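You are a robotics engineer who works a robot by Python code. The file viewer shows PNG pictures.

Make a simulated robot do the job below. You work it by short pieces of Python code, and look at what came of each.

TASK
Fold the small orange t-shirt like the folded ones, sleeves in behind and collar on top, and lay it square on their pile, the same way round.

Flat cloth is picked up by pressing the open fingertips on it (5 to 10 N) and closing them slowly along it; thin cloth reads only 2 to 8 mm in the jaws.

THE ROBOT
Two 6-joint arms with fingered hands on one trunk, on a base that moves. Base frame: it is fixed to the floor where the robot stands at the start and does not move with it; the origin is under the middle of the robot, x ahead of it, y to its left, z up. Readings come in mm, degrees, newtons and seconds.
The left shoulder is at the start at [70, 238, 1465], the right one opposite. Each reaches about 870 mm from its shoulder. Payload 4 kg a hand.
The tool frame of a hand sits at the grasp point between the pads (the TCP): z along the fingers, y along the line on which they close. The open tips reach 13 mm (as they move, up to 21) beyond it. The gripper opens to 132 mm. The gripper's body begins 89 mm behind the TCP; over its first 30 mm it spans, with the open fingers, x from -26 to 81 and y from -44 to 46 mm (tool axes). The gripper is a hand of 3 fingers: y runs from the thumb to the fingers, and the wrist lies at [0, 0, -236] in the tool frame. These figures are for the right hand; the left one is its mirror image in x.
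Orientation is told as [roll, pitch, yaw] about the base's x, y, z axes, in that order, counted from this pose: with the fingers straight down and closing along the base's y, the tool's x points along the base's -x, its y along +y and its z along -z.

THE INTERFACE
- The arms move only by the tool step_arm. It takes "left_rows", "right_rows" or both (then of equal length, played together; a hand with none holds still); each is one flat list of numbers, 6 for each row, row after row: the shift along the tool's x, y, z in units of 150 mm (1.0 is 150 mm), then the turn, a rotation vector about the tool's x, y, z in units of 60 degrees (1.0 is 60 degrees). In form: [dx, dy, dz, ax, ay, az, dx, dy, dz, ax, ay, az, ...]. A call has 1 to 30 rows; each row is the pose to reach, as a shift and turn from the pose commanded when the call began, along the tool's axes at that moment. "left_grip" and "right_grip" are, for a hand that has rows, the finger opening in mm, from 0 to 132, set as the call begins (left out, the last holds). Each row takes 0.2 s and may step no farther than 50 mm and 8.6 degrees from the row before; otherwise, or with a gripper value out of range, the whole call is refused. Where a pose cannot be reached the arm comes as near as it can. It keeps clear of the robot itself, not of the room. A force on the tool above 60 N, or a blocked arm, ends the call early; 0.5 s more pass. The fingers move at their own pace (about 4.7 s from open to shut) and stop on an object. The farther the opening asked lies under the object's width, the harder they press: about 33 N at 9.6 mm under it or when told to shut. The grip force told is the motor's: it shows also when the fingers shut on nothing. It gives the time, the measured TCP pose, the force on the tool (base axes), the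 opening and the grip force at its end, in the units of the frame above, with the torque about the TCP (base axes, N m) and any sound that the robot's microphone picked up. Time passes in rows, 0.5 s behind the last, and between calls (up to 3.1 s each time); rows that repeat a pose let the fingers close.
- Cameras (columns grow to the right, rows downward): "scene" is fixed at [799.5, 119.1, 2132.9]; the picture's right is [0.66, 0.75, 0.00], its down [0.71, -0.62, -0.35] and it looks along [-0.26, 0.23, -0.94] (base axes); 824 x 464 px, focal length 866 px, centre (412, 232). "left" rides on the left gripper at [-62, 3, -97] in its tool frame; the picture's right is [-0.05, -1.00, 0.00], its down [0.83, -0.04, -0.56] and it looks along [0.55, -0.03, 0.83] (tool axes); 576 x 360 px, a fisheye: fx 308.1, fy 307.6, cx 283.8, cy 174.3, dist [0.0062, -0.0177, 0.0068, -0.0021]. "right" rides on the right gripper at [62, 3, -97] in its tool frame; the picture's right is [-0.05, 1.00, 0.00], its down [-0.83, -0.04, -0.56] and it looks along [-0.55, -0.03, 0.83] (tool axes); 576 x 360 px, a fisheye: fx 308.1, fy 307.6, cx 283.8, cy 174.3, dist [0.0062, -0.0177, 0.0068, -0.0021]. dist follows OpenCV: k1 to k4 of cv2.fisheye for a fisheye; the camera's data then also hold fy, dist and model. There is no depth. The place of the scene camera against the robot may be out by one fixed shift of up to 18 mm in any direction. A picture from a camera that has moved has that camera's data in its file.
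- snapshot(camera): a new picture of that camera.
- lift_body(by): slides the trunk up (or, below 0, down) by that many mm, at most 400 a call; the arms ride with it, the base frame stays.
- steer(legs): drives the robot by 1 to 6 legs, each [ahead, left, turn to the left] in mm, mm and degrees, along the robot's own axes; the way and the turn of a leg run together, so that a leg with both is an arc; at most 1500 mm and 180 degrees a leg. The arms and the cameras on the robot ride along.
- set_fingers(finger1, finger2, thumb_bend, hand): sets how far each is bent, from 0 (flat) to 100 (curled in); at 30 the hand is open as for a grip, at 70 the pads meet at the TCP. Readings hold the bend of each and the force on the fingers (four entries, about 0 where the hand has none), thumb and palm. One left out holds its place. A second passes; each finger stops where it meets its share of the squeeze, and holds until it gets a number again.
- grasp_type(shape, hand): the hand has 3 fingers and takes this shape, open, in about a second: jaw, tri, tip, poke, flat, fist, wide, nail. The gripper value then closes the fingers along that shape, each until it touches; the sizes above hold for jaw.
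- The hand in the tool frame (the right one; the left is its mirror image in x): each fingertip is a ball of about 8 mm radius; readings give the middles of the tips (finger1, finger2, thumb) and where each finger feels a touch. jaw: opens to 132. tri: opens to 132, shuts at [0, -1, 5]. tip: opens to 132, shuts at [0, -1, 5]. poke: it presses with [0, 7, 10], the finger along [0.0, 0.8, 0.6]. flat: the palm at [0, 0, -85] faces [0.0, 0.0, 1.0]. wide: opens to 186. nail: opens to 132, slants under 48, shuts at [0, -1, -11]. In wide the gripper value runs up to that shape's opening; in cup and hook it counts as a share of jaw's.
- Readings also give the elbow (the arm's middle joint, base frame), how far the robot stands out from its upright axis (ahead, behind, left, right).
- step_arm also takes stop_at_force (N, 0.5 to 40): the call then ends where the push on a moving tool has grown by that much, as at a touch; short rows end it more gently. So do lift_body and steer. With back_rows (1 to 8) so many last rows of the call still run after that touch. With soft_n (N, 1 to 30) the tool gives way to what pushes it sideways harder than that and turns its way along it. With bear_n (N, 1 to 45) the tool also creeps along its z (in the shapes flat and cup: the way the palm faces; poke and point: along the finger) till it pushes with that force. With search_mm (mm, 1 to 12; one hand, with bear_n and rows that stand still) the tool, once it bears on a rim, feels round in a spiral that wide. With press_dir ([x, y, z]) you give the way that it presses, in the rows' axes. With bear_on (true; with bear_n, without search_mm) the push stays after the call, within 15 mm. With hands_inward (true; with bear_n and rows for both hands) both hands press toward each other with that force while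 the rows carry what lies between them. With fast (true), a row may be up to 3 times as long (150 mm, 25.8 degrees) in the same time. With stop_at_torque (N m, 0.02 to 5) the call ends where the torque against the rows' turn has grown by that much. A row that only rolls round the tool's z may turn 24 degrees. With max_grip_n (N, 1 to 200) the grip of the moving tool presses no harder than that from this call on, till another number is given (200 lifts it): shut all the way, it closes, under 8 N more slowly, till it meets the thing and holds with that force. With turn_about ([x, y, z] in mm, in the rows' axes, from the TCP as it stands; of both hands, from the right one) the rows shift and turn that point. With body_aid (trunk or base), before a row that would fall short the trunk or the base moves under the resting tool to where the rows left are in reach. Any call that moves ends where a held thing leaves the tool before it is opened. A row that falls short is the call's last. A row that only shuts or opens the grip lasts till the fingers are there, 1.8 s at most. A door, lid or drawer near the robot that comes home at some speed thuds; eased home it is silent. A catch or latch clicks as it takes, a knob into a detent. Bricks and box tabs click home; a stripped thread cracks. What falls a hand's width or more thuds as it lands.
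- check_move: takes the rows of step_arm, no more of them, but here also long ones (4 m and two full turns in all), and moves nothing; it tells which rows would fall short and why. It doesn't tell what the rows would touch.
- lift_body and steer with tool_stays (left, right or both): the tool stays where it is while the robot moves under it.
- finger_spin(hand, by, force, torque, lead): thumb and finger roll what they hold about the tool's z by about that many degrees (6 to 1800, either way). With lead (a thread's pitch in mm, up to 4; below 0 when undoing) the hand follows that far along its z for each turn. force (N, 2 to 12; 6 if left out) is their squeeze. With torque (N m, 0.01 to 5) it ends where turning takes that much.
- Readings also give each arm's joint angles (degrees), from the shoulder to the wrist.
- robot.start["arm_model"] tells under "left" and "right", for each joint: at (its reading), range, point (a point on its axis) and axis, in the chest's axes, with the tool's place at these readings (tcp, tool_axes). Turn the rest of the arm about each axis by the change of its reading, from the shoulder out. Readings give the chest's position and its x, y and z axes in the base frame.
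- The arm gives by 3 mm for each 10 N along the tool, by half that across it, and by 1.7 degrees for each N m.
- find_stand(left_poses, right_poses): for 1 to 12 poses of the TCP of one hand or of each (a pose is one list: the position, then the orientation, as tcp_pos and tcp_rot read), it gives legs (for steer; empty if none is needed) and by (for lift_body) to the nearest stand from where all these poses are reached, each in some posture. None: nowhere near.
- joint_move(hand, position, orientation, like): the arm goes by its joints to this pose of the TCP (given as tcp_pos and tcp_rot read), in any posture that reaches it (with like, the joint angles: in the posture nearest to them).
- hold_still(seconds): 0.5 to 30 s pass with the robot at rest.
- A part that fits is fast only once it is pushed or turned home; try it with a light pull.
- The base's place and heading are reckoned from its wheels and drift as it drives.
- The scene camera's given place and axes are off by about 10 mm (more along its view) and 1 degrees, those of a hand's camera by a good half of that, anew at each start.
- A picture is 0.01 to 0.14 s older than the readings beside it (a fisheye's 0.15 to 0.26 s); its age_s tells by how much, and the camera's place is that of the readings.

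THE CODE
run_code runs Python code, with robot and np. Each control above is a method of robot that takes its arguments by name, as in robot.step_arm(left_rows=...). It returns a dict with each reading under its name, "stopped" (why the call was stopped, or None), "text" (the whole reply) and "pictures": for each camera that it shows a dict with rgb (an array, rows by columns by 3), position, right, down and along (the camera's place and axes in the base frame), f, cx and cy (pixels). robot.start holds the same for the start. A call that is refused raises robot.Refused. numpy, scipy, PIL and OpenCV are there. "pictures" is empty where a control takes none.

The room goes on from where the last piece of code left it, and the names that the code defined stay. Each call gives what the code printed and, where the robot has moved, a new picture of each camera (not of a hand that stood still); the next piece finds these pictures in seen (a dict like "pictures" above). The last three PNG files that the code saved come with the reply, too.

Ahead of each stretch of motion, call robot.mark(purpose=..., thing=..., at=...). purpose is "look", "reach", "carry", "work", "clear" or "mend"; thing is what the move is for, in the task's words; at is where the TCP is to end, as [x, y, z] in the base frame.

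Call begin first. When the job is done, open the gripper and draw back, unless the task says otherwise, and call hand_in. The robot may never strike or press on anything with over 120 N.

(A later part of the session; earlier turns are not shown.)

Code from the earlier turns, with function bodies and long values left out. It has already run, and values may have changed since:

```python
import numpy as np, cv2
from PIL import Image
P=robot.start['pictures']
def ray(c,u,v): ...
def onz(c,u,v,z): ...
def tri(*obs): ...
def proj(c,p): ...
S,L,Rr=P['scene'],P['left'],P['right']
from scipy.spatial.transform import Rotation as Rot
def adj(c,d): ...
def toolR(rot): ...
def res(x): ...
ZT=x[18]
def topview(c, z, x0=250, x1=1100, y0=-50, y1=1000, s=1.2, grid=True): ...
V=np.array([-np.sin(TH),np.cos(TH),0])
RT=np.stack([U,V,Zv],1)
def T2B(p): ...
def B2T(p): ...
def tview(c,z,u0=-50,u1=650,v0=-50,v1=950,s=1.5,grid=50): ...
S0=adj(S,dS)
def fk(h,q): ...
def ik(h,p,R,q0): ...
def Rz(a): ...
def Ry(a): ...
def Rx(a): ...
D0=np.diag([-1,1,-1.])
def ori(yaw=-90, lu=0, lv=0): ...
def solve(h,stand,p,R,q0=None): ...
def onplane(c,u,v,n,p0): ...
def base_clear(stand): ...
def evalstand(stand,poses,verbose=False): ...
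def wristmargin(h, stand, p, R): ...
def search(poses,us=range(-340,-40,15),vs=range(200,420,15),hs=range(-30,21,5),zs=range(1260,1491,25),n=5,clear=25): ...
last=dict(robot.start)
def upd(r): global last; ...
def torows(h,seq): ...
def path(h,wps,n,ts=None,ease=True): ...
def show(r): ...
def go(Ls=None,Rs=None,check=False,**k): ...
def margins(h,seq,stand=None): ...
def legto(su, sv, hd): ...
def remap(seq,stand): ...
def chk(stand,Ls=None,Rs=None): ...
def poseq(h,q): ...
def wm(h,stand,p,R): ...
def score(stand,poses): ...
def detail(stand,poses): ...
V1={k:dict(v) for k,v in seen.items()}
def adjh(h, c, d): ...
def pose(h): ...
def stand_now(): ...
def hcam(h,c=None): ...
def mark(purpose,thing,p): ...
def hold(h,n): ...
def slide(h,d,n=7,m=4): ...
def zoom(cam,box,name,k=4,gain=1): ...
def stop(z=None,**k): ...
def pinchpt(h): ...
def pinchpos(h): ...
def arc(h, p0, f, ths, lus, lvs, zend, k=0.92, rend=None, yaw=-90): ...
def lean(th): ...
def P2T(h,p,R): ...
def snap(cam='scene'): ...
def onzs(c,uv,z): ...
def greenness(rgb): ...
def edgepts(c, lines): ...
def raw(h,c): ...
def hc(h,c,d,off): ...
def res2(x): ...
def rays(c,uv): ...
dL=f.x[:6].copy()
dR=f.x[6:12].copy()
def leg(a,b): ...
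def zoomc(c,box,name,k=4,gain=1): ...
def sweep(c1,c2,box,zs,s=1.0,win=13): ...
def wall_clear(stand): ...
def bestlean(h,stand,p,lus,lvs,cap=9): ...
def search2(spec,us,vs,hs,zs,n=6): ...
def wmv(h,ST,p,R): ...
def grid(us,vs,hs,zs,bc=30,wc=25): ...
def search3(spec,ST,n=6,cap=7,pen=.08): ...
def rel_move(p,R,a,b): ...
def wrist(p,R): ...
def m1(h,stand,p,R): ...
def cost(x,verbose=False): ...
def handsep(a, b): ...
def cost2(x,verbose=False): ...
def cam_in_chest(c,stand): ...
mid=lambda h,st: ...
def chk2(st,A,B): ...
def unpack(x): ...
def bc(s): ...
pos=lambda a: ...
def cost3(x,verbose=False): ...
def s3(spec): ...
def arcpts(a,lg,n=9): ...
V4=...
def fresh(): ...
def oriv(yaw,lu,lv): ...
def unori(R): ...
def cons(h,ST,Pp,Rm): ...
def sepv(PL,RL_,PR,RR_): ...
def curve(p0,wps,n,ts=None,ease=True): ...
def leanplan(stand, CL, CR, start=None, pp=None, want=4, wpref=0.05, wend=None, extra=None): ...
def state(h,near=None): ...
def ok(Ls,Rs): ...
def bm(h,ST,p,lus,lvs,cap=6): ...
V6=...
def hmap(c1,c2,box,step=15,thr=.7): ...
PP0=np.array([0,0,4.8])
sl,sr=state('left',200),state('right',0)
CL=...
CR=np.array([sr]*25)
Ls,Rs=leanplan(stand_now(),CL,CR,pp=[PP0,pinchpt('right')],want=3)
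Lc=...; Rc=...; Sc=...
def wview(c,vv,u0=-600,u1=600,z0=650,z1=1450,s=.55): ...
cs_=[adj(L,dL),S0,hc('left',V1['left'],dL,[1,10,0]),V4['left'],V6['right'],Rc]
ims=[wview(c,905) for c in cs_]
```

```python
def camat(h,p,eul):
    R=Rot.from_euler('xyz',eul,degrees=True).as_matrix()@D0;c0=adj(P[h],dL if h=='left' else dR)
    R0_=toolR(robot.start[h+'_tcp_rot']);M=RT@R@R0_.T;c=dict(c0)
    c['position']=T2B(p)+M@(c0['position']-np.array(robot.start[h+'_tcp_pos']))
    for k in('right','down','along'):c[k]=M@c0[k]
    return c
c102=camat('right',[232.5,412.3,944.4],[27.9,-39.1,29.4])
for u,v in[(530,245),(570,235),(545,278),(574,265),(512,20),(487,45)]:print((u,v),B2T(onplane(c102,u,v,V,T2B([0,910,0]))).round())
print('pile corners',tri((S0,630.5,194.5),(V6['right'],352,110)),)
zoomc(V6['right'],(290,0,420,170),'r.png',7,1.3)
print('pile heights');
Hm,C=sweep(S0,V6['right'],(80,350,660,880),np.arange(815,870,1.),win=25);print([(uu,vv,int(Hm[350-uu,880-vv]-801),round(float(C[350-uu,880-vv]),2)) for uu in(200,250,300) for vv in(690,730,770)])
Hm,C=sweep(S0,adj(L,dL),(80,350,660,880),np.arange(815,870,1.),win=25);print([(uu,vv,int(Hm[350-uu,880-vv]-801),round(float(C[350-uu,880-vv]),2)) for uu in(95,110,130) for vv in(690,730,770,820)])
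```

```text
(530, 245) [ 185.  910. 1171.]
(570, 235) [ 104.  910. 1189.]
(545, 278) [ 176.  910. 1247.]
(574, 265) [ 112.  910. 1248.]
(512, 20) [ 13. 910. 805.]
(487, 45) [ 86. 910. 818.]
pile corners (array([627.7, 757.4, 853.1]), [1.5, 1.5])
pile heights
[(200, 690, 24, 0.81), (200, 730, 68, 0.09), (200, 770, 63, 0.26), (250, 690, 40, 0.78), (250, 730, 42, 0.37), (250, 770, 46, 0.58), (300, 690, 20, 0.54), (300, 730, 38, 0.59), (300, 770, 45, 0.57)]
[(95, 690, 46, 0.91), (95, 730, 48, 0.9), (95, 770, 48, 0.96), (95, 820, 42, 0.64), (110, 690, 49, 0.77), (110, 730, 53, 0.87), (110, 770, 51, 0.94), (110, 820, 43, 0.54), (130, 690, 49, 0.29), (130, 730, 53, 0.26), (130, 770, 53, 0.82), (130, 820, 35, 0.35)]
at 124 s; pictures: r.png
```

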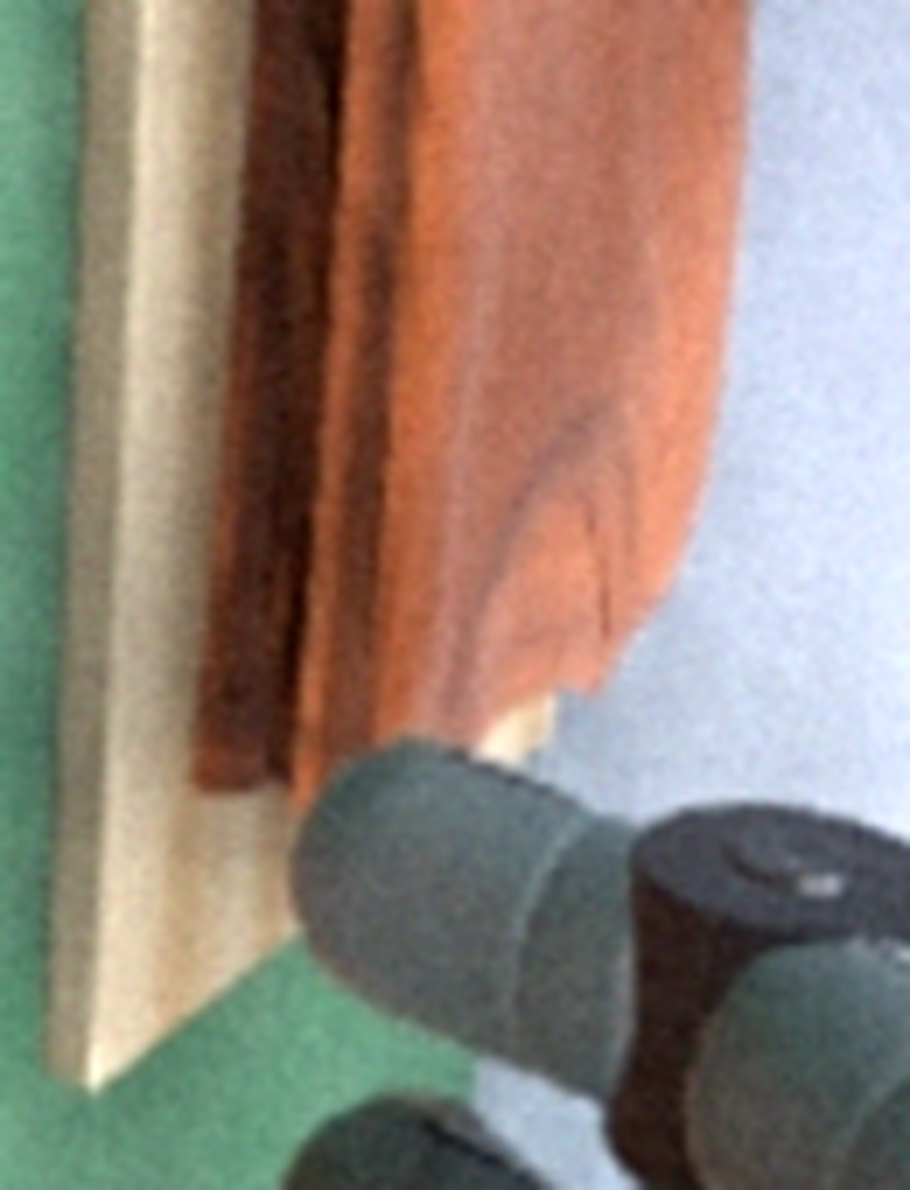

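```python
def armpts(h,ST,Pp,Rm):
    ST=np.atleast_2d(np.array(ST,float));su,sv,hd,cz=ST.T;sg=1 if h=='left' else -1;c,s_=np.cos(np.radians(hd)),np.sin(np.radians(hd))
    q=Pp-236*Rm[:,:,2];du,dv=q[:,0]-su,q[:,1]-sv
    wx=c*du+s_*dv-70;wy=sg*(-s_*du+c*dv)-238;wz=q[:,2]-cz;a=322.1;b=316.9;d=np.sqrt(wx**2+wy**2+wz**2)
    q4=np.arccos(np.clip((d*d-a*a-b*b)/(2*a*b),-1,.999))+.188;fx=30+b*np.sin(q4-.0948);fz=320.7+b*np.cos(q4-.0948)
    ab=np.arcsin(np.clip(wy/fz,-.99,.99));p1=np.arctan2(wx,-wz)-np.arctan2(fx,fz*np.cos(ab))
    ex=70+30*np.cos(p1)+320.7*np.cos(ab)*np.sin(p1);ey=sg*(238+320.7*np.sin(ab));ez=cz+30*np.sin(p1)-320.7*np.cos(ab)*np.cos(p1)
    E=np.stack([su+c*ex-s_*ey,sv+s_*ex+c*ey,ez],1);Sh=np.stack([su+c*70-s_*sg*238,sv+s_*70+c*sg*238,cz],1)*np.ones_like(E)
    return Sh,E,q*np.ones_like(E)
def roomclear(ST,Pp,Rm):
    Sh,E,W=armpts('left',ST,Pp,Rm);out=[]
    pts=[(Sh,80),((Sh+E)/2,50),(E,62),(.67*E+.33*W,52),(.33*E+.67*W,48),(W,60),((W+Pp)/2,46)]
    for X,r_ in pts:
        hd_=np.stack([X[:,0]-np.clip(X[:,0],-300,-155),X[:,1]-np.clip(X[:,1],848,905),X[:,2]-1035],1)
        out+=[893-X[:,1]-r_,np.linalg.norm(hd_,axis=1)-r_-12]
    return np.min(out,0)
def place_search(pts,ST,n=8):
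    cost=np.zeros(len(ST));info=[]
    for (u,z,dz,lupref) in pts:
        STz=ST+[0,0,0,dz];row=[]
        for h,v in(('left',832),('right',703)):
            opts=[(a,b) for a in range(-70,11,10) for b in range(-50,1,5)];cs=[]
            for a,b in opts:
                R=ori(-90,a,b)[None];p=np.array([[u,v,z]],float);m=cons(h,STz,p,R).min(1)
                c=pos(4-m)**2+.012*b*b+(.004*(a-lupref)**2 if lupref is not None else 0)
                if h=='left':c=c+pos(28-roomclear(STz,p,R))**2*.1
                cs.append(c)
            cs=np.array(cs);cost+=cs.min(0);row.append([opts[i] for i in cs.argmin(0)])
        info.append(row)
    for i in np.argsort(cost)[:n]:print(round(cost[i],1),ST[i],[(r_[0][i],r_[1][i]) for r_ in info])
STp=grid(range(-520,-180,20),range(380,600,15),range(12,46,3),range(1200,1480,30));print(len(STp))
print('arms only');place_search([(365,1115,0,None),(260,1020,0,None),(102,872,0,-40)],STp,4)
print('arms, trunk down 100 midway');place_search([(365,1115,0,None),(260,1050,0,None),(260,950,-100,None),(102,872,-100,-40)],STp,4)
```

```text
25160
arms only
36.1 [-460.  530.   18. 1290.] [((-70, -10), (-50, -5)), ((-30, -10), (-20, -5)), ((0, -5), (10, -30))]
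36.8 [-460.  530.   18. 1320.] [((-70, -10), (-50, -5)), ((-30, -10), (-20, -5)), ((0, -5), (10, -30))]
39.0 [-460.  515.   18. 1320.] [((-70, -10), (-50, -10)), ((-30, -10), (-20, -10)), ((0, -10), (10, -30))]
40.0 [-480.  530.   15. 1290.] [((-70, -10), (-60, -10)), ((-40, -10), (-20, -15)), ((0, -10), (10, -25))]
arms, trunk down 100 midway
41.6 [-440.  485.   24. 1260.] [((-70, -10), (-50, 0)), ((-30, -10), (-20, 0)), ((-30, -10), (-20, 0)), ((10, -10), (10, -35))]
43.0 [-500.  530.   12. 1200.] [((-70, -10), (-70, -20)), ((-60, -15), (-30, -15)), ((-70, -10), (-30, -15)), ((-20, -10), (10, -25))]
44.7 [-440.  455.   24. 1200.] [((-70, -10), (-50, -10)), ((-40, -10), (-20, -5)), ((-40, -10), (-20, -5)), ((-20, -5), (10, -40))]
46.6 [-460.  485.   21. 1230.] [((-70, -10), (-60, -10)), ((-40, -10), (-20, -10)), ((-40, -10), (-20, -10)), ((-10, -5), (10, -30))]
at 124 s; pictures: none, as the robot has not moved
```

```python
def place_search(pts,ST,n=8):
    cost=np.zeros(len(ST));info=[]
    for (u,z,dS_,lupref) in pts:
        STz=ST+dS_;row=[]
        for h,v in(('left',834),('right',703)):
            opts=[(a,b) for a in range(-70,11,7) for b in range(-44,1,4)];cs=[]
            for a,b in opts:
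                R=ori(-90,a,b)[None];p=np.array([[u,v,z]],float);m=cons(h,STz,p,R).min(1)
                c=pos(5-m)**2+.012*b*b+(.004*(a-lupref)**2 if lupref is not None else .0003*a*a)
                if h=='left':c=c+pos(32-roomclear(STz,p,R))**2*.1
                cs.append(c)
            cs=np.array(cs);cost+=cs.min(0);row.append([opts[i] for i in cs.argmin(0)])
        info.append(row)
    for i in np.argsort(cost)[:n]:print(round(cost[i],1),ST[i],[(r_[0][i],r_[1][i]) for r_ in info])
STp=grid(range(-460,-260,20),range(440,600,15),range(9,34,3),range(1170,1400,30));print(len(STp))
for B,dz in((150,0),(150,-80)):
    print(B,dz);place_search([(405,1115,[0,0,0,0],None),(330,990,[0,0,0,0],None),(330-B,990+dz*.3,[-B,0,0,dz],None),(102,872,[-B,0,0,dz],-40)],STp,3)
GRt=grid(range(-320,-160,6),range(520,590,6),np.arange(-36,-19,1.5),range(1170,1330,25),wc=30)
for lvs in([0],[-8],[-15]):
    print('left lv',lvs);search3([('left',[363,338,824],[0,5,10,15,20],lvs),('right',[232,338,828],[0,-7,-14],[-25,-30,-35,-40,-45,-50])],GRt,n=3,cap=6,pen=.06)
```

```text
5760
150 0
18.8 [-360.  440.   27. 1170.] [((-63, -8), (-49, -4)), ((-35, -8), (-21, -4)), ((-35, -8), (-21, -4)), ((-14, -8), (0, -4))]
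19.0 [-380.  485.   24. 1200.] [((-63, -8), (-42, -4)), ((-35, -8), (-21, 0)), ((-35, -8), (-21, 0)), ((-14, -8), (0, -4))]
19.1 [-360.  455.   27. 1200.] [((-63, -8), (-42, 0)), ((-35, -8), (-21, 0)), ((-35, -8), (-21, 0)), ((-14, -8), (0, -4))]
150 -80
17.6 [-360.  440.   27. 1200.] [((-63, -8), (-42, -4)), ((-35, -8), (-21, -4)), ((-35, -8), (-21, -4)), ((-21, -8), (0, -4))]
17.6 [-360.  440.   27. 1170.] [((-63, -8), (-49, -4)), ((-35, -8), (-21, -4)), ((-35, -8), (-21, -4)), ((-21, -8), (0, -4))]
17.9 [-380.  440.   27. 1170.] [((-70, -8), (-49, -4)), ((-42, -8), (-21, -8)), ((-42, -8), (-28, -4)), ((-28, -8), (-7, -4))]
left lv [0]
   3.3 [-260.   562.   -28.5 1195. ] [(0, 0), (0, -45)] 143 34
   3.3 [-254.   562.   -28.5 1220. ] [(0, 0), (0, -45)] 140 34
   3.3 [-248.  562.  -27. 1220.] [(0, 0), (0, -45)] 135 36
left lv [-8]
   3.0 [-236.  562.  -30. 1220.] [(0, -8), (0, -50)] 134 32
   3.0 [-236.   556.   -28.5 1220. ] [(0, -8), (0, -50)] 137 40
   3.0 [-248.  562.  -30. 1195.] [(0, -8), (0, -50)] 140 32
left lv [-15]
   0.3 [-218.  562.  -30. 1220.] [(0, -15), (0, -50)] 125 32
   0.0 [-236.   562.   -31.5 1195. ] [(0, -15), (0, -50)] 136 30
   -0.0 [-218.   562.   -31.5 1245. ] [(0, -15), (0, -50)] 127 30
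at 124 s; pictures: none, as the robot has not moved
```

```python
def intool(h,c,u,v,xpl):
    p,R=pose(h);o,d=ray(c,u,v);o=R.T@(B2T(o)-p);d=R.T@(RT.T@d);return (o+d*(xpl-o[0])/d[0]).round(1)
Rc=snap('right');J=[intool('right',Rc,u,v,10) for u,v in[(172,168),(97,222)]];print('thumb joints, open 40',J)
for lv in(-40,-45,-50):
    R=ori(0,0,lv);print(lv,'lowest of tip, joints',[round(float((R@np.array([0,j[1],j[2]]))[2]-r_),1) for j,r_ in zip([[0,-28.8,4.7]]+J,(8,9.5,11))])
for cz in(1220,1245):
  for stnd in[(-236,560,-29.5),(-228,561,-29),(-244,561,-28.5)]:
    s_=stnd+(cz,)
    print(s_,round(wall_clear(s_)),[round(m1('left',s_,[363,343,822],ori(180,a,-8)),1) for a in(0,4,8)],[round(m1('right',s_,[232,343,829],ori(0,a,b)),1) for a,b in[(0,-42),(0,-45),(0,-48),(-6,-45)]])
```

```text
thumb joints, open 40 [array([ 10. , -35.4, -19.7]), array([ 10. , -51.5, -46.1])]
-40 lowest of tip, joints [-30.1, -17.2, -8.8]
-45 lowest of tip, joints [-31.7, -20.6, -14.8]
-50 lowest of tip, joints [-33.1, -24.0, -20.8]
(-236, 560, -29.5, 1220) 35 [5.1, 1.4, -2.6] [-2.7, 0.2, 3.0, -1.9]
(-228, 561, -29, 1220) 34 [3.0, 2.3, -1.6] [-2.7, 0.2, 3.0, -1.7]
(-244, 561, -28.5, 1220) 35 [1.7, -2.1, -6.1] [0.1, 3.0, 5.7, 0.8]
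(-236, 560, -29.5, 1245) 35 [2.8, -1.0, -4.9] [-1.5, 1.5, 4.4, -0.8]
(-228, 561, -29, 1245) 34 [3.6, -0.1, -3.9] [-1.6, 1.3, 4.2, -0.7]
(-244, 561, -28.5, 1245) 35 [-0.6, -4.4, -8.4] [1.3, 4.2, 7.0, 1.9]
at 124 s; pictures: none, as the robot has not moved
```

```python
a=np.array(stand_now()[:3]);b=np.array([-234,560,-29.5]);lg=leg(a,b);print(lg,[round(wall_clear(s)) for s in arcpts(a,lg)])
mark('reach','folded end of the t-shirt',[363,343,822])
r=upd(robot.steer(legs=[lg]));show(r)
Lc,Rc,Sc=snap('left'),snap('right'),snap()
A=tview(Lc,ZT+20,150,450,250,680,2.,grid=25);B=tview(Rc,ZT+20,150,450,250,680,2.,grid=25)
Image.fromarray(np.vstack([np.clip(A*1.2,0,255).astype(np.uint8),B])).save('top2.png')
```

```text
[2.951372885146572, -5.0711817641296175, -15.100000000000001] [41, 46, 48, 46, 43, 40, 38, 36, 35]
t 125.0 stopped None stand [-236.5  565.4  -29.3 1244.5]
left [267.2 361.8 909.4] [ 30.9  -0.5 165.4] F [-0.2, 1.0, -0.3] w 7.0 gf 0.1 ff [0.1, 0.0, 0.1, 0.1, 0.0, 0.0] q [23.6, -9.2, 0.0, 99.5, 22.7, -112.0, -61.4]
right [146.4 207.  918.7] [ 41.8 -12.7 -12.5] F [1.2, 0.6, -0.6] w 40.3 gf 0.0 ff [0.1, 0.0, 0.0, 0.1, 0.1, 0.0] q [23.2, 8.4, 0.0, 95.8, 56.4, -111.8, -89.3]
at 125 s; pictures: scene, right, left, top2.png
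```

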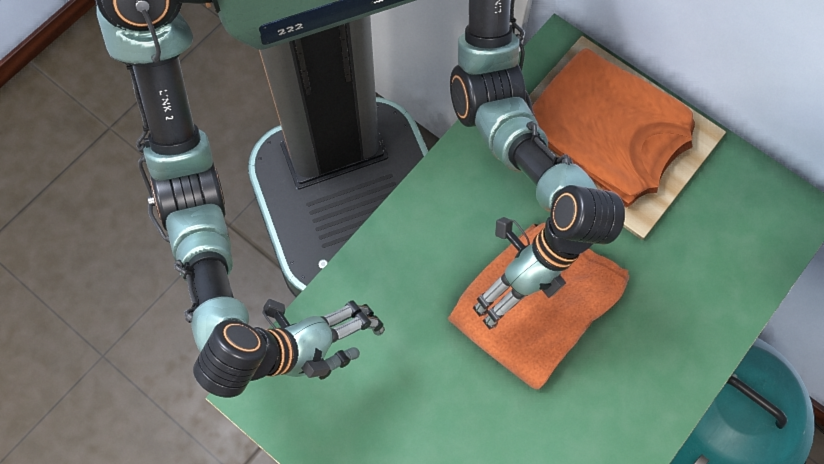

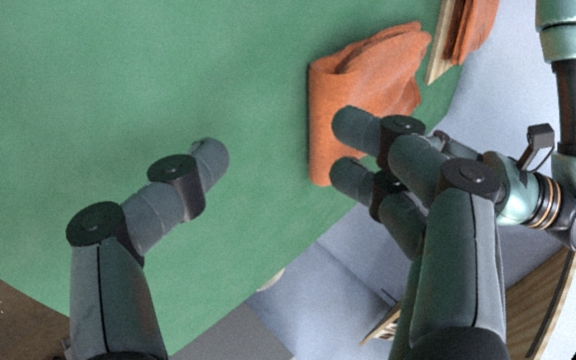

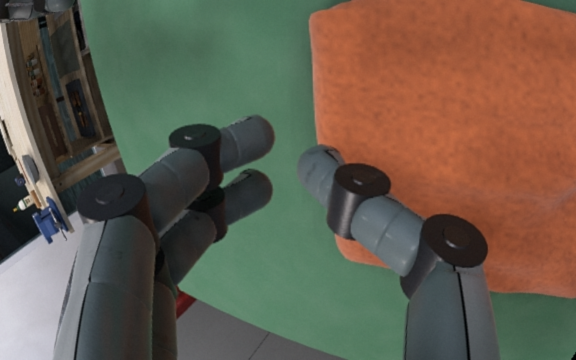

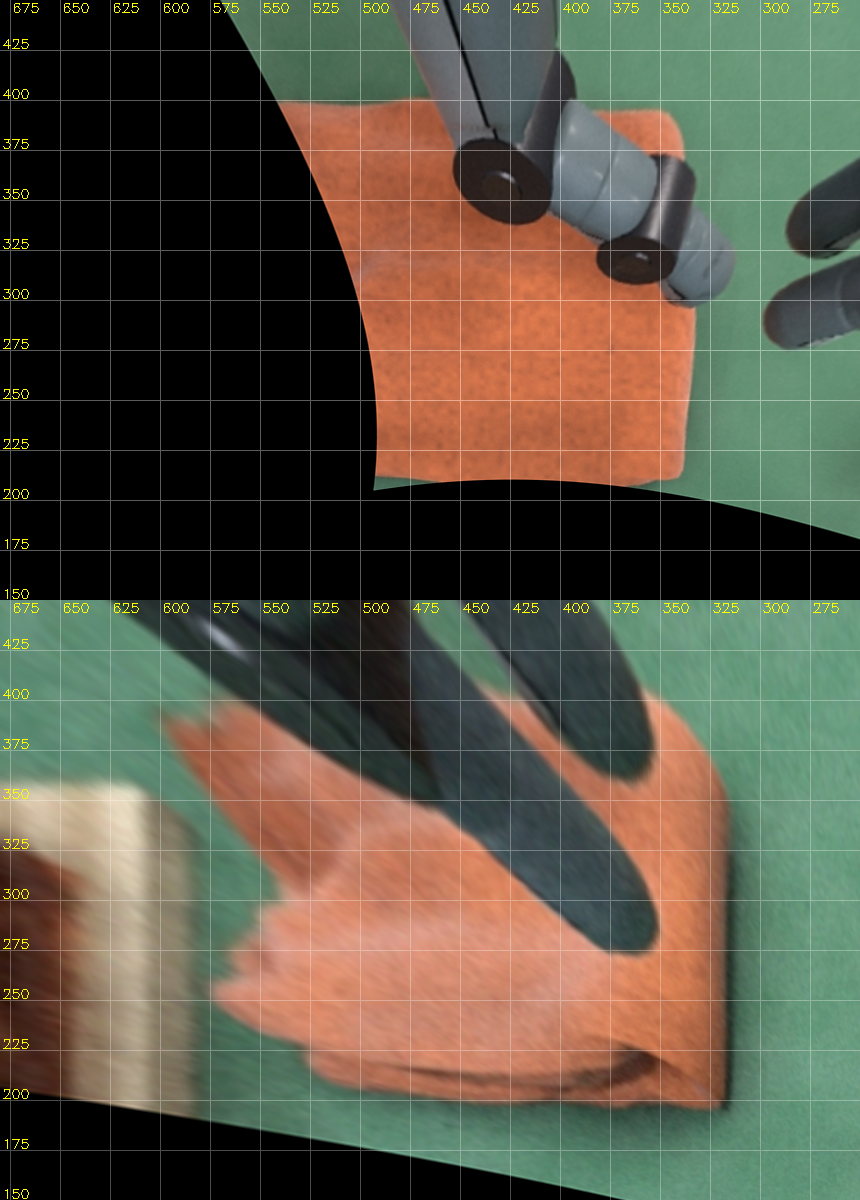

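```python
zoomc(Rc,(280,0,480,200),'r.png',5,1.2)
st=stand_now()
gL=(np.array([364,346,820.]),ori(180,1,-8));gR=(np.array([234,338,834.5]),ori(0,0,-47))
for h,g_,w in(('left',gL,22.5),('right',gR,28.5)):print(h,np.round(wm(h,st,*g_),1),(g_[0]+np.array([[12,w,5],[-12,w,5],[0,-w,4.5]])@g_[1].T).round())
sl,sr=state('left',200),state('right',0);sl[:3]=pose('left')[0];sr[:3]=pose('right')[0]
CL=curve(sl,[[340,355,895,176,4,8],[364,346,862,180,2,-4],[364,344,838,180,1,-8]],12,ts=[.5,.8,1])
CR=curve(sr,[[205,285,885,-4,-6,-46],[231,318,856,0,-1,-47],[234,330,842,0,0,-47]],12,ts=[.5,.8,1])
Ls,Rs=leanplan(st,CL,CR,pp=[np.zeros(3)]*2,want=2,wend=3)
good=ok(Ls+[gL],Rs+[gR])
```

```text
left [ 0.5  6.6  4.6 92.2 57.8] [[376. 324. 812.]
 [352. 324. 812.]
 [364. 369. 819.]]
right [  6.5  35.9   3.3 105.4  40.1] [[222. 361. 852.]
 [246. 361. 852.]
 [234. 322. 811.]]
left margin [3, 3, 2, 2, 3, 4, 6, 9, 9, 6, 3, 2] lean [[9.0, 28.0], [4.0, 6.0], [1.0, -8.0]]
right margin [3, 2, 2, 2, 2, 2, 4, 5, 7, 7, 8, 8] lean [[-22.0, -39.0], [-9.0, -45.0], [-0.0, -47.0]]
sep 65.0
every row is in reach
at 125 s; pictures: scene, r.png
```

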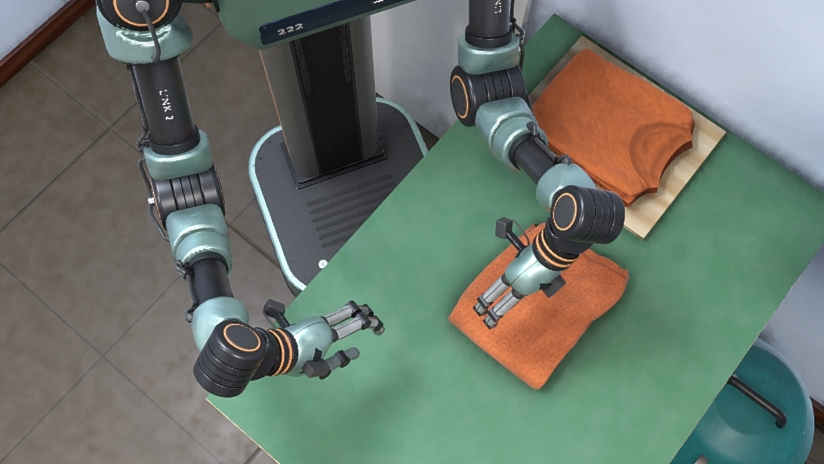

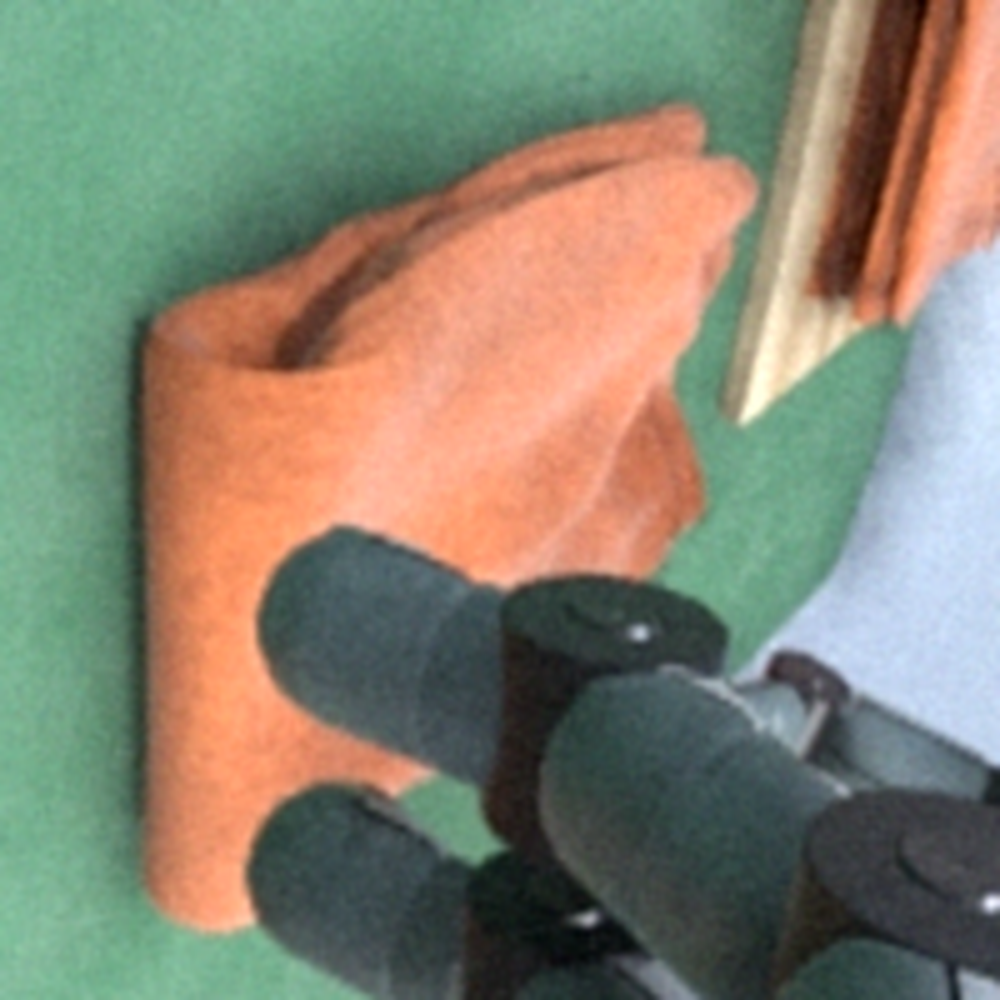

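```python
gL=(np.array([362,345,820.]),ori(180,-1,-8));gR=(np.array([238,338,834.]),ori(0,0,-45))
CL=curve(sl,[[340,355,895,176,4,8],[362,345,865,180,1,-4],[362,342,845,180,-1,-8]],12,ts=[.5,.8,1])
CR=curve(sr,[[207,285,885,-4,-6,-45],[235,318,856,0,-1,-45],[238,330,842,0,0,-45]],12,ts=[.5,.8,1])
Ls,Rs=leanplan(st,CL,CR,pp=[np.zeros(3)]*2,want=2,wend=3)
print(np.round(wm('left',st,*gL),1),np.round(wm('right',st,*gR),1))
if ok(Ls+[gL],Rs+[gR]):
    go(Ls,Rs,left_grip=30)
```

```text
left margin [3, 3, 3, 3, 3, 4, 6, 7, 6, 5, 5, 4] lean [[9.0, 28.0], [3.0, 6.0], [-1.0, -8.0]]
right margin [3, 2, 2, 2, 2, 2, 4, 6, 7, 7, 7, 7] lean [[-22.0, -39.0], [-9.0, -44.0], [-0.0, -45.0]]
sep 55.0
[ 2.6 12.7  2.9 93.7 54.2] [  5.2  36.1   2.6 105.   40.5]
every row is in reach
t 128.5 stopped None stand [-236.4  565.4  -29.3 1244.5]
left [362.2 340.9 844.6] [ -8.    1.1 180. ] F [0.1, -0.6, -0.3] w 28.4 gf 0.0 ff [0.0, 0.1, 0.0, 0.0, 0.1, 0.0] q [52.1, -17.0, 0.0, 42.2, -17.2, -99.8, -48.9]
right [237.8 329.9 842.1] [45.  -0.2  0.2] F [1.2, 0.7, -0.3] w 40.3 gf 0.0 ff [0.0, 0.0, 0.0, 0.0, 0.0, 0.0] q [39.6, -13.2, 0.0, 52.9, 33.3, -107.1, -103.6]
at 129 s; pictures: scene, right, left
```

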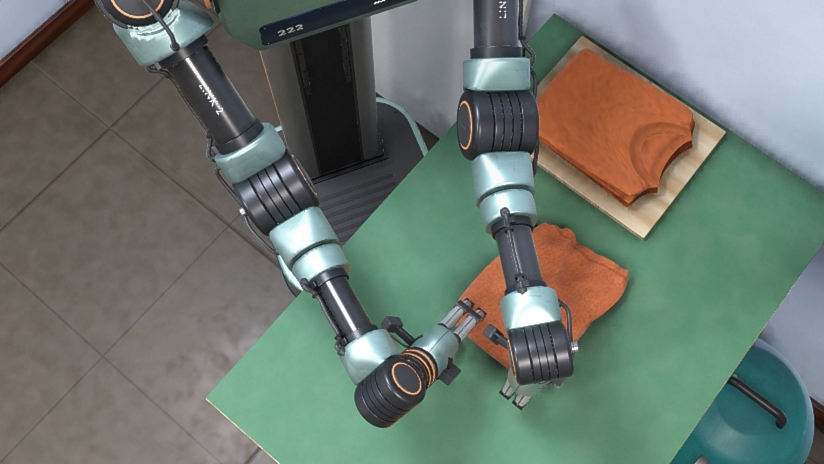

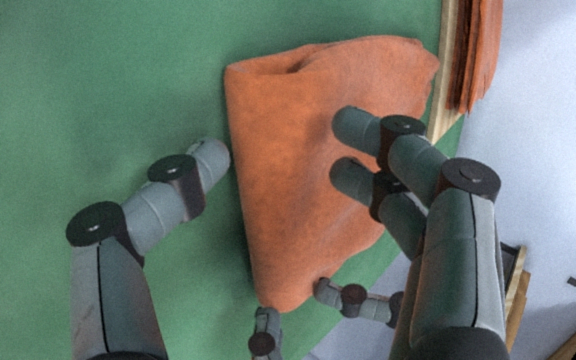

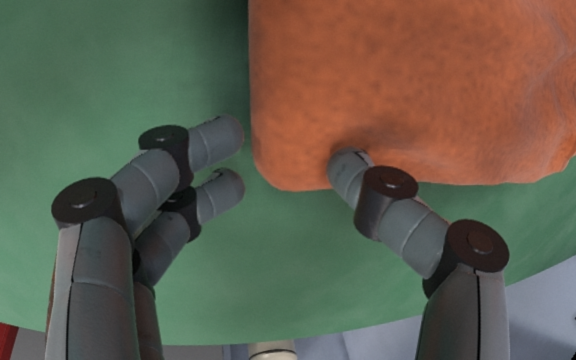

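```python
Ls=path('left',[(gL[0]+[0,-2,7],gL[1])],3);Rs=path('right',[(gR[0]+[0,-3,4],gR[1])],3)
go(Ls,Rs)
r=go(hold('left',5),hold('right',5),bear_n=5)
```

```text
t 130.2 stopped None stand [-236.4  565.4  -29.3 1244.5]
left [361.5 343.5 827.9] [ -8.    1.1 180. ] F [0.0, -0.7, 0.1] w 28.4 gf 0.0 ff [0.0, 0.0, 0.1, 0.1, 0.1, 0.0] q [51.3, -16.6, 0.0, 40.7, -17.1, -97.5, -48.6]
right [237.7 334.9 837.8] [45.  -0.1 -0.3] F [1.3, 0.6, -0.2] w 40.3 gf 0.0 ff [0.0, 0.1, 0.0, 0.0, 0.0, 0.0] q [38.9, -13.6, 0.0, 53.2, 33.0, -106.5, -103.3]
t 131.7 stopped None stand [-236.4  565.4  -29.3 1244.6]
left [361.4 344.3 820.4] [ -8.1   1.1 180. ] F [-0.1, -0.8, 1.8] w 28.6 gf 0.0 ff [0.0, 0.0, 0.1, 0.0, 0.0, 0.0] q [51.5, -16.4, 0.0, 39.1, -16.9, -96.1, -48.3]
right [237.8 341.2 831.3] [44.9 -0.2 -0.3] F [1.7, -1.3, 3.0] w 39.6 gf 0.0 ff [0.0, 0.0, 0.0, 0.1, 3.5, 0.0] q [38.4, -14.2, 0.0, 52.6, 32.2, -105.3, -103.7]
at 132 s; pictures: scene, right, left
```

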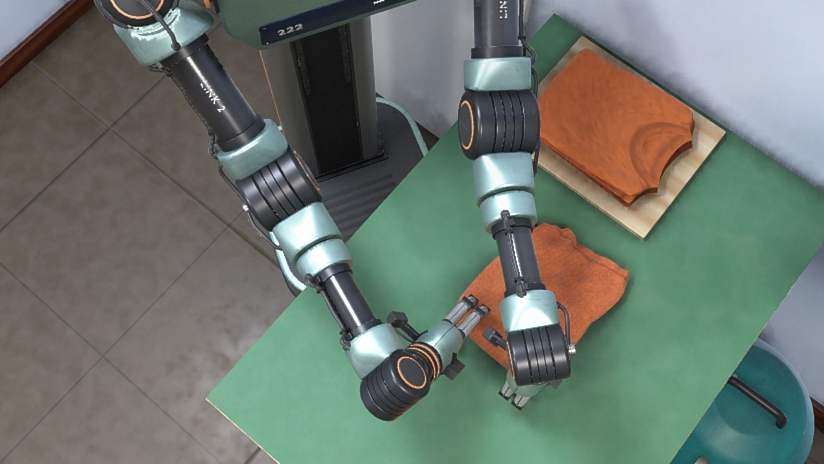

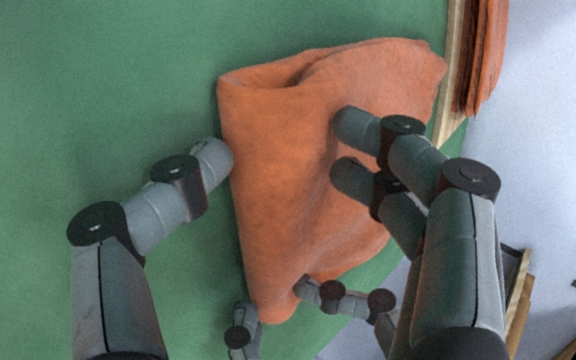

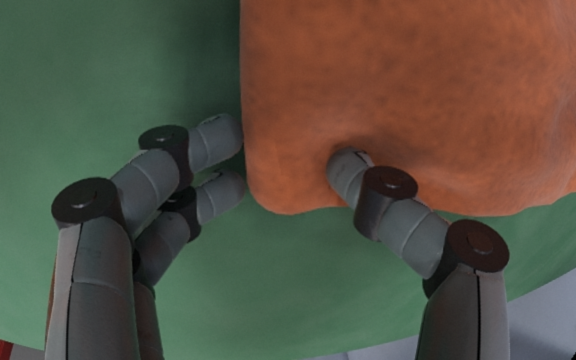

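```python
mark('work','grip the folded end of the t-shirt',pose('left')[0]+[0,6,-2])
r=go(slide('left',[0,6,-2],6,4),slide('right',[0,7,-11],7,3),bear_n=5,left_grip=0,right_grip=0)
print(last['left_fingertips'],last['right_fingertips'],pinchpos('left'),pinchpos('right'))
Lc,Rc=snap('left'),snap('right');zoomc(Lc,(170,30,420,280),'l.png',4,1.4);zoomc(Rc,(150,30,400,340),'r.png',4,1.3)
```

```text
t 134.6 stopped None stand [-236.4  565.4  -29.3 1244.5]
left [361.  350.8 819.4] [  -8.2    1.1 -179.9] F [-0.6, -1.3, 4.3] w 6.1 gf 33.5 ff [0.0, 0.0, 0.0, 0.1, 0.1, 0.0] q [50.0, -16.1, 0.0, 41.7, -17.2, -97.1, -49.1]
right [238.1 350.2 819.7] [45.  -0.3 -0.3] F [2.5, -0.2, 2.4] w 5.3 gf 33.2 ff [0.0, 0.0, 0.0, 0.0, 0.1, 0.0] q [38.0, -14.9, 0.0, 50.8, 31.6, -103.3, -104.7]
[[-11.9, 3.8, 4.0], [12.2, 1.9, 4.7], [0.5, -16.9, 3.3]] [[11.7, 7.9, 4.2], [-12.0, 8.4, 5.3], [0.1, -10.7, 2.5]] [361.37261995 358.27165969 816.62282639] [238.19792263 351.89982437 816.23535517]
at 135 s; pictures: scene, right, left, l.png, r.png
```

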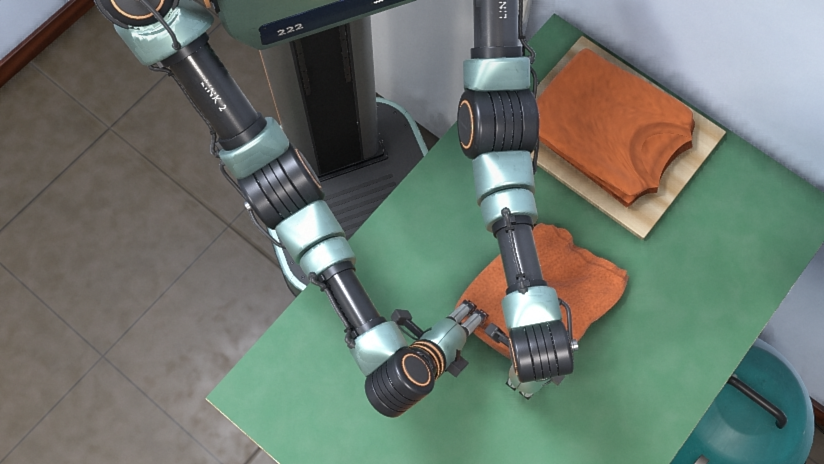

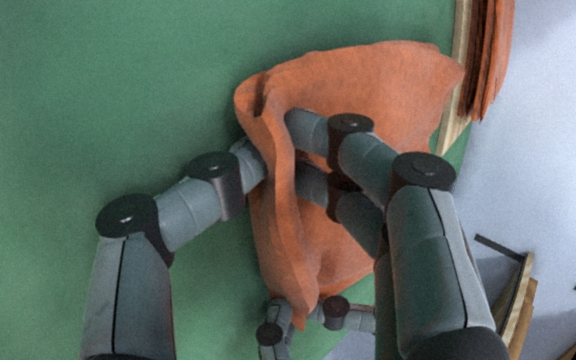

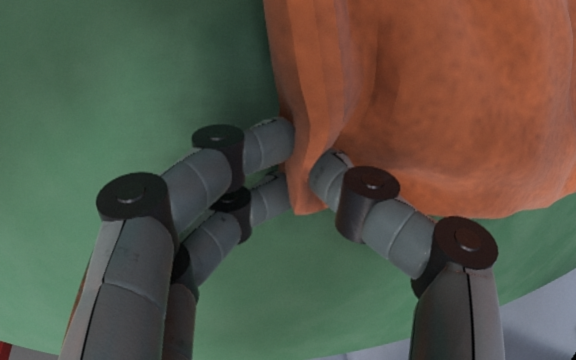

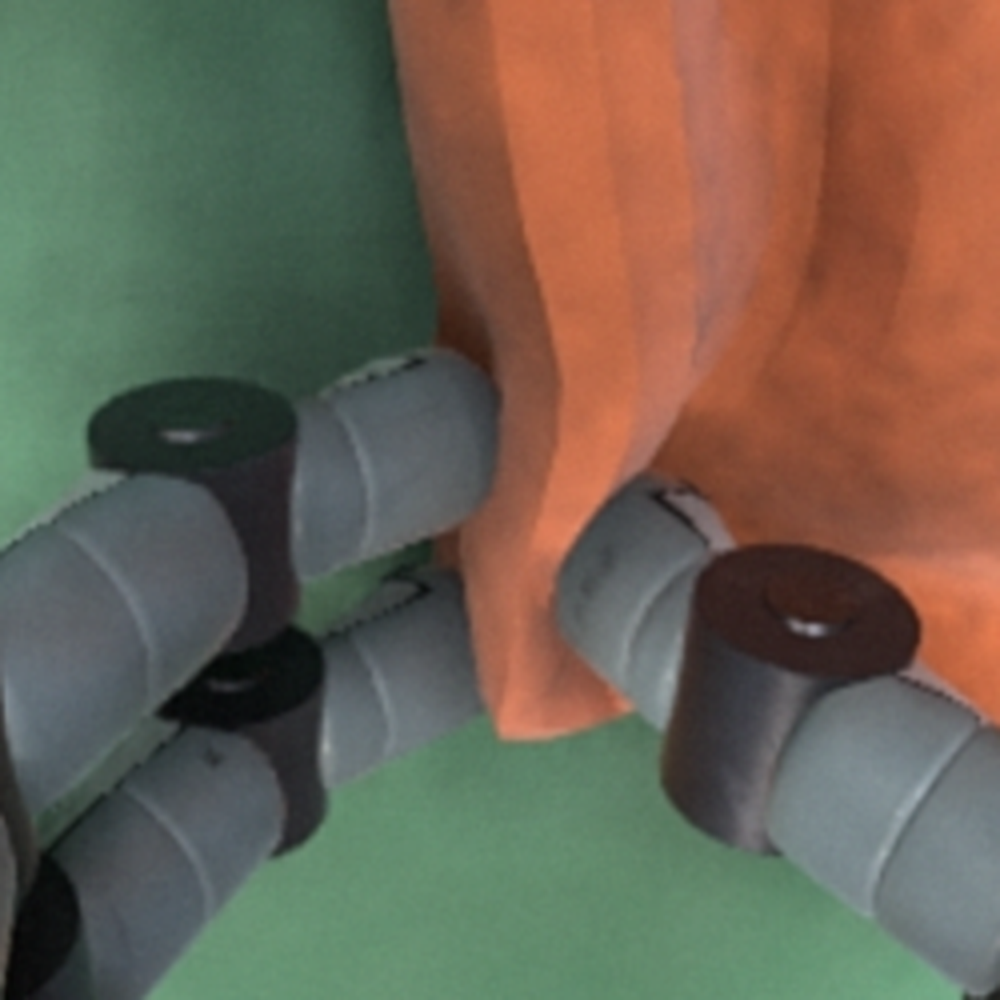

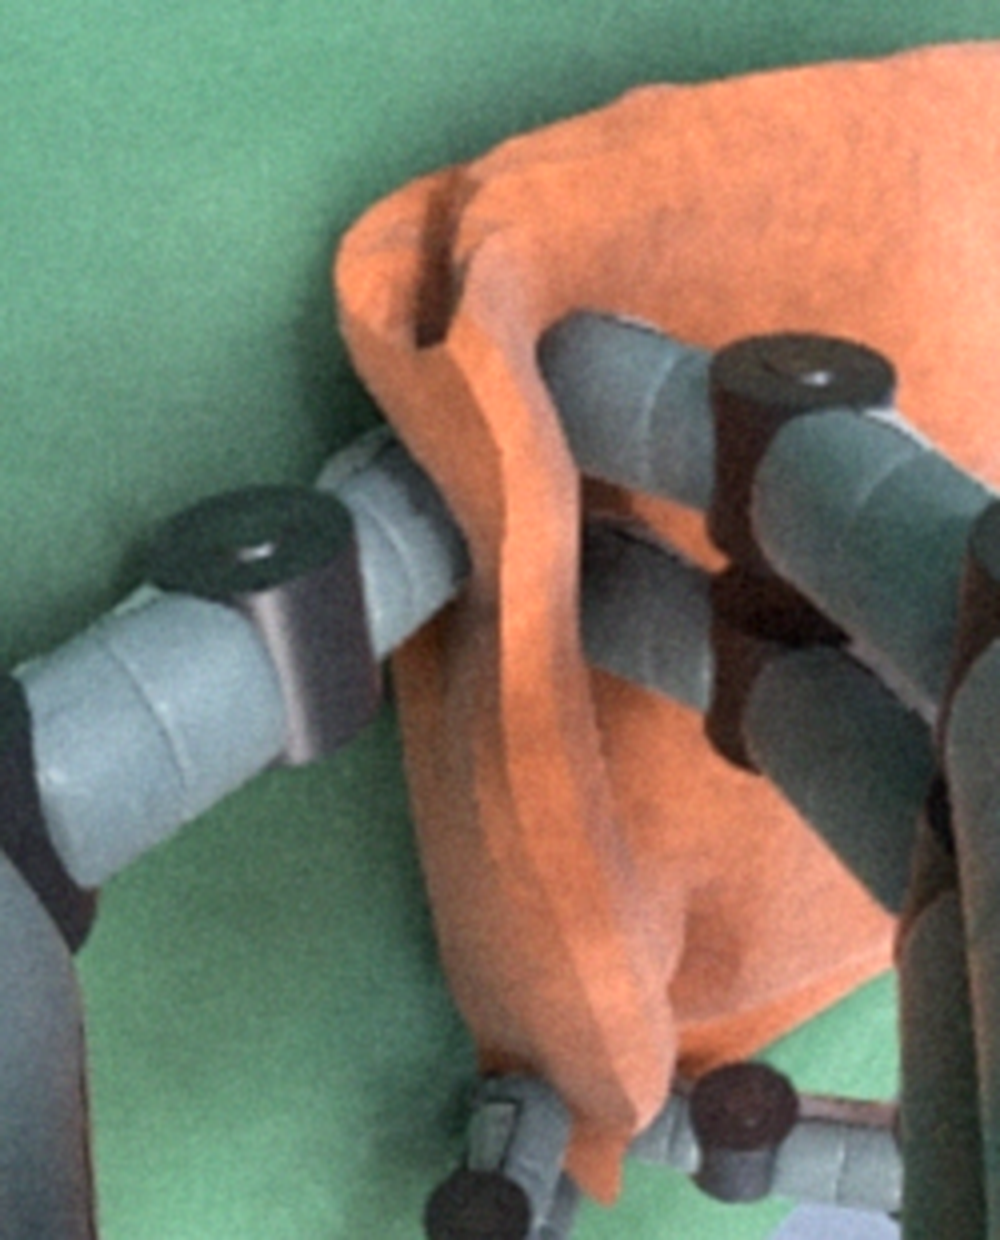

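```python
def place_search(pts,ST,n=8):
    cost=np.zeros(len(ST));info=[]
    for (u,z,dS_,lupref) in pts:
        STz=ST+dS_;row=[]
        for h,v in(('left',833),('right',710)):
            opts=[(a,b) for a in range(-70,11,7) for b in range(-44,1,4)];cs=[]
            for a,b in opts:
                R=ori(-90,a,b)[None];p=np.array([[u,v,z]],float);m=cons(h,STz,p,R).min(1)
                c=pos(6-m)**2+.012*b*b+(.003*(a-lupref)**2 if lupref is not None else .0003*a*a)
                if h=='left':c=c+pos(36-roomclear(STz,p,R))**2*.1
                cs.append(c)
            cs=np.array(cs);cost+=cs.min(0);row.append([opts[i] for i in cs.argmin(0)])
        info.append(row)
    for i in np.argsort(cost)[:n]:print(round(cost[i],1),ST[i],[(r_[0][i],r_[1][i]) for r_ in info])
STp=grid(range(-460,-260,10),range(420,580,10),range(15,36,3),[1244.5]);print(len(STp))
for B in(130,160,190):
    print(B);place_search([(420,1115,[0,0,0,0],None),(165+B,975,[0,0,0,0],None),(165,975,[-B,0,0,0],None),(108,876,[-B,0,0,0],-40)],STp,2)
```

```text
1880
130
29.2 [-350.   420.    27.  1244.5] [((-70, -12), (-42, -12)), ((-28, -12), (-7, -12)), ((-28, -12), (-7, -12)), ((-14, -12), (7, -16))]
29.2 [-360.   460.    24.  1244.5] [((-63, -12), (-42, -8)), ((-21, -12), (-7, -12)), ((-21, -12), (-7, -12)), ((-14, -8), (7, -16))]
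160
25.6 [-390.   480.    21.  1244.5] [((-70, -12), (-49, -12)), ((-35, -12), (-21, -12)), ((-35, -12), (-21, -12)), ((-21, -12), (-7, -16))]
26.0 [-340.   430.    27.  1244.5] [((-63, -12), (-42, -8)), ((-28, -12), (-14, -8)), ((-28, -12), (-14, -8)), ((-21, -8), (0, -12))]
190
22.4 [-340.   420.    27.  1244.5] [((-63, -12), (-42, -8)), ((-42, -12), (-21, -12)), ((-42, -12), (-21, -12)), ((-28, -12), (-7, -16))]
24.6 [-360.   480.    21.  1244.5] [((-56, -12), (-42, -12)), ((-35, -12), (-21, -12)), ((-35, -12), (-21, -12)), ((-21, -12), (-7, -16))]
at 135 s; pictures: none, as the robot has not moved
```

```python
STA=(-350,450,25,1244.5);st=stand_now();print(pinchpos('left'),pinchpos('right'))
eL=(np.array([412,812,1112.]),ori(-90,-60,-12));eR=(np.array([412,689,1112.]),ori(90,-42,-10))
tL=rel_move(*eL,STA,st);tR=rel_move(*eR,STA,st);oL,oR=np.array(unori(tL[1])),np.array(unori(tR[1]));oL[0]%=360;print(tL[0].round(),oL.round(),tR[0].round(),oR.round())
sl,sr=state('left',200),state('right',0)
def both(sl,sr,wps,n,ts,ease=True):
    # wps rows: mid u,v,z, line angle, half span, yawL,luL,lvL, yawR,luR,lvR
    d=sl[:2]-sr[:2];s0=np.r_[(sl[:3]+sr[:3])/2,np.degrees(np.arctan2(d[1],d[0])),np.linalg.norm(d)/2,sl[3:],sr[3:]]
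    C=curve(s0,wps,n,ts,ease);a=np.radians(C[:,3]);e=np.stack([np.cos(a),np.sin(a),0*a],1)*C[:,4:5]
    dz=(sl[2]-sr[2])/2*np.linspace(1,0,n)[:,None]*[0,0,1]
    return np.c_[C[:,:3]+e+dz,C[:,5:8]],np.c_[C[:,:3]-e-dz,C[:,8:11]]
m=(tL[0]+tR[0])/2;d=tL[0]-tR[0];ang=np.degrees(np.arctan2(d[1],d[0]))
W=[[302,358,870,3,61.7,182,-6,-2,2,-8,-42],[318,345,975,6,61.7,188,-25,8,6,-20,-35],[370,280,1075,16,61.7,oL[0]-12,-45,12,oR[0]-12,-35,-10],[*m,ang,61.7,*oL,*oR]]
CL,CR=both(sl,sr,W,30,[.17,.42,.68,1])
Ls,Rs=leanplan(st,CL,CR,want=3,wend=3)
good=ok(Ls,Rs)
lg=leg(np.array(st[:3]),np.array(STA[:3]));print(lg)
for s_ in arcpts(st[:3],lg,7):
    s4=tuple(s_)+(st[3],);p,R=rel_move(*Ls[-1],st,s4);print(np.round(s_),round(bc(s_)),round(wall_clear(s_)),p.round(),roomclear(s4,p[None],R[None]).round())
```

```text
[361.37261995 358.27165969 816.62282639] [238.19792263 351.89982437 816.23535517]
[ 502.  158. 1112.] [240. -54.  35.] [ 402.   86. 1112.] [ 48. -36.  26.]
left margin [5, 4, 4, 3, 3, 3, 3, 3, 3, 3, 3, 3, 3, 3, 3, 3, 3, 3, 3, 3, 3, 3, 3, 3, 3, 3, 3, 3, 2, 1] lean [[-1.0, -8.0], [-19.0, 17.0], [-53.0, 35.0]]
right margin [3, 3, 3, 3, 3, 3, 3, 3, 3, 3, 3, 3, 3, 3, 3, 3, 3, 3, 3, 3, 3, 3, 3, 3, 3, 3, 3, 3, 4, 5] lean [[-1.0, -46.0], [-29.0, -39.0], [-36.0, 26.0]]
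sep 23.0
every row is in reach
[-113.37309764452081, -124.19710099670812, 54.3]
[-236.  565.  -29.] 130 30 [ 502.  157. 1120.] [74.]
[-262.  555.  -20.] 131 54 [ 531.  267. 1120.] [59.]
[-286.  540.  -11.] 130 60 [ 542.  381. 1120.] [53.]
[-307.  521.   -2.] 147 63 [ 536.  495. 1120.] [56.]
[-325.  500.    7.] 178 75 [ 512.  606. 1120.] [68.]
[-340.  476.   16.] 218 96 [ 470.  713. 1120.] [89.]
[-350.  450.   25.] 263 125 [ 412.  811. 1120.] [60.]
at 135 s; pictures: scene
```

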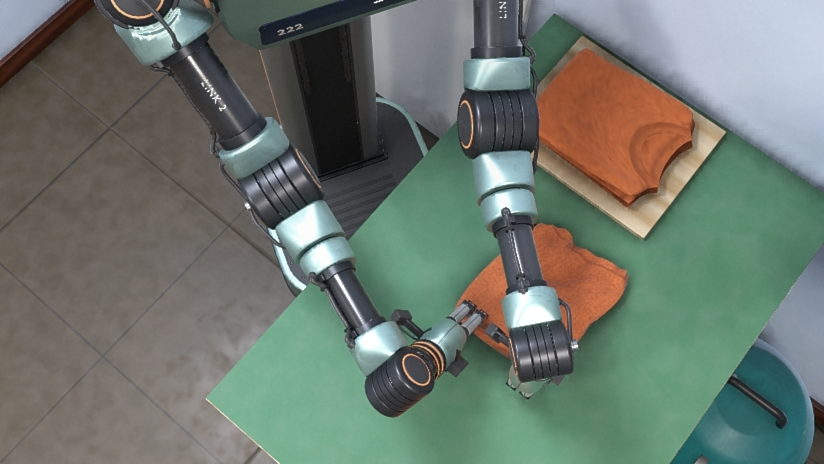

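```python
def steps(h,seq):
    q=[pose(h)]+list(seq);return max(np.linalg.norm(b[0]-a[0]) for a,b in zip(q,q[1:])).round(1),max(np.degrees(Rot.from_matrix(a[1].T@b[1]).magnitude()) for a,b in zip(q,q[1:])).round(1)
def camgap(Ls,Rs):
    return min(np.linalg.norm(a[0]+a[1]@[-66,3,-97]-(b[0]-d*b[1][:,2]))-22-r_ for a,b in zip(Ls,Rs) for d,r_ in[(0,22),(40,26),(80,28),(110,30),(140,38),(170,42)]).round()
print(steps('left',Ls),steps('right',Rs),camgap(Ls,Rs))
if good and max(steps('left',Ls)[1],steps('right',Rs)[1])<8.5 and camgap(Ls,Rs)>5:
    mark('carry','folded t-shirt to the pile',[412,812,1112])
    go(Ls,Rs);print(pinchpos('left'),pinchpos('right'))
```

```text
(np.float64(22.3), np.float64(8.3)) (np.float64(23.7), np.float64(8.8)) 5.0
at 135 s; pictures: none, as the robot has not moved
```

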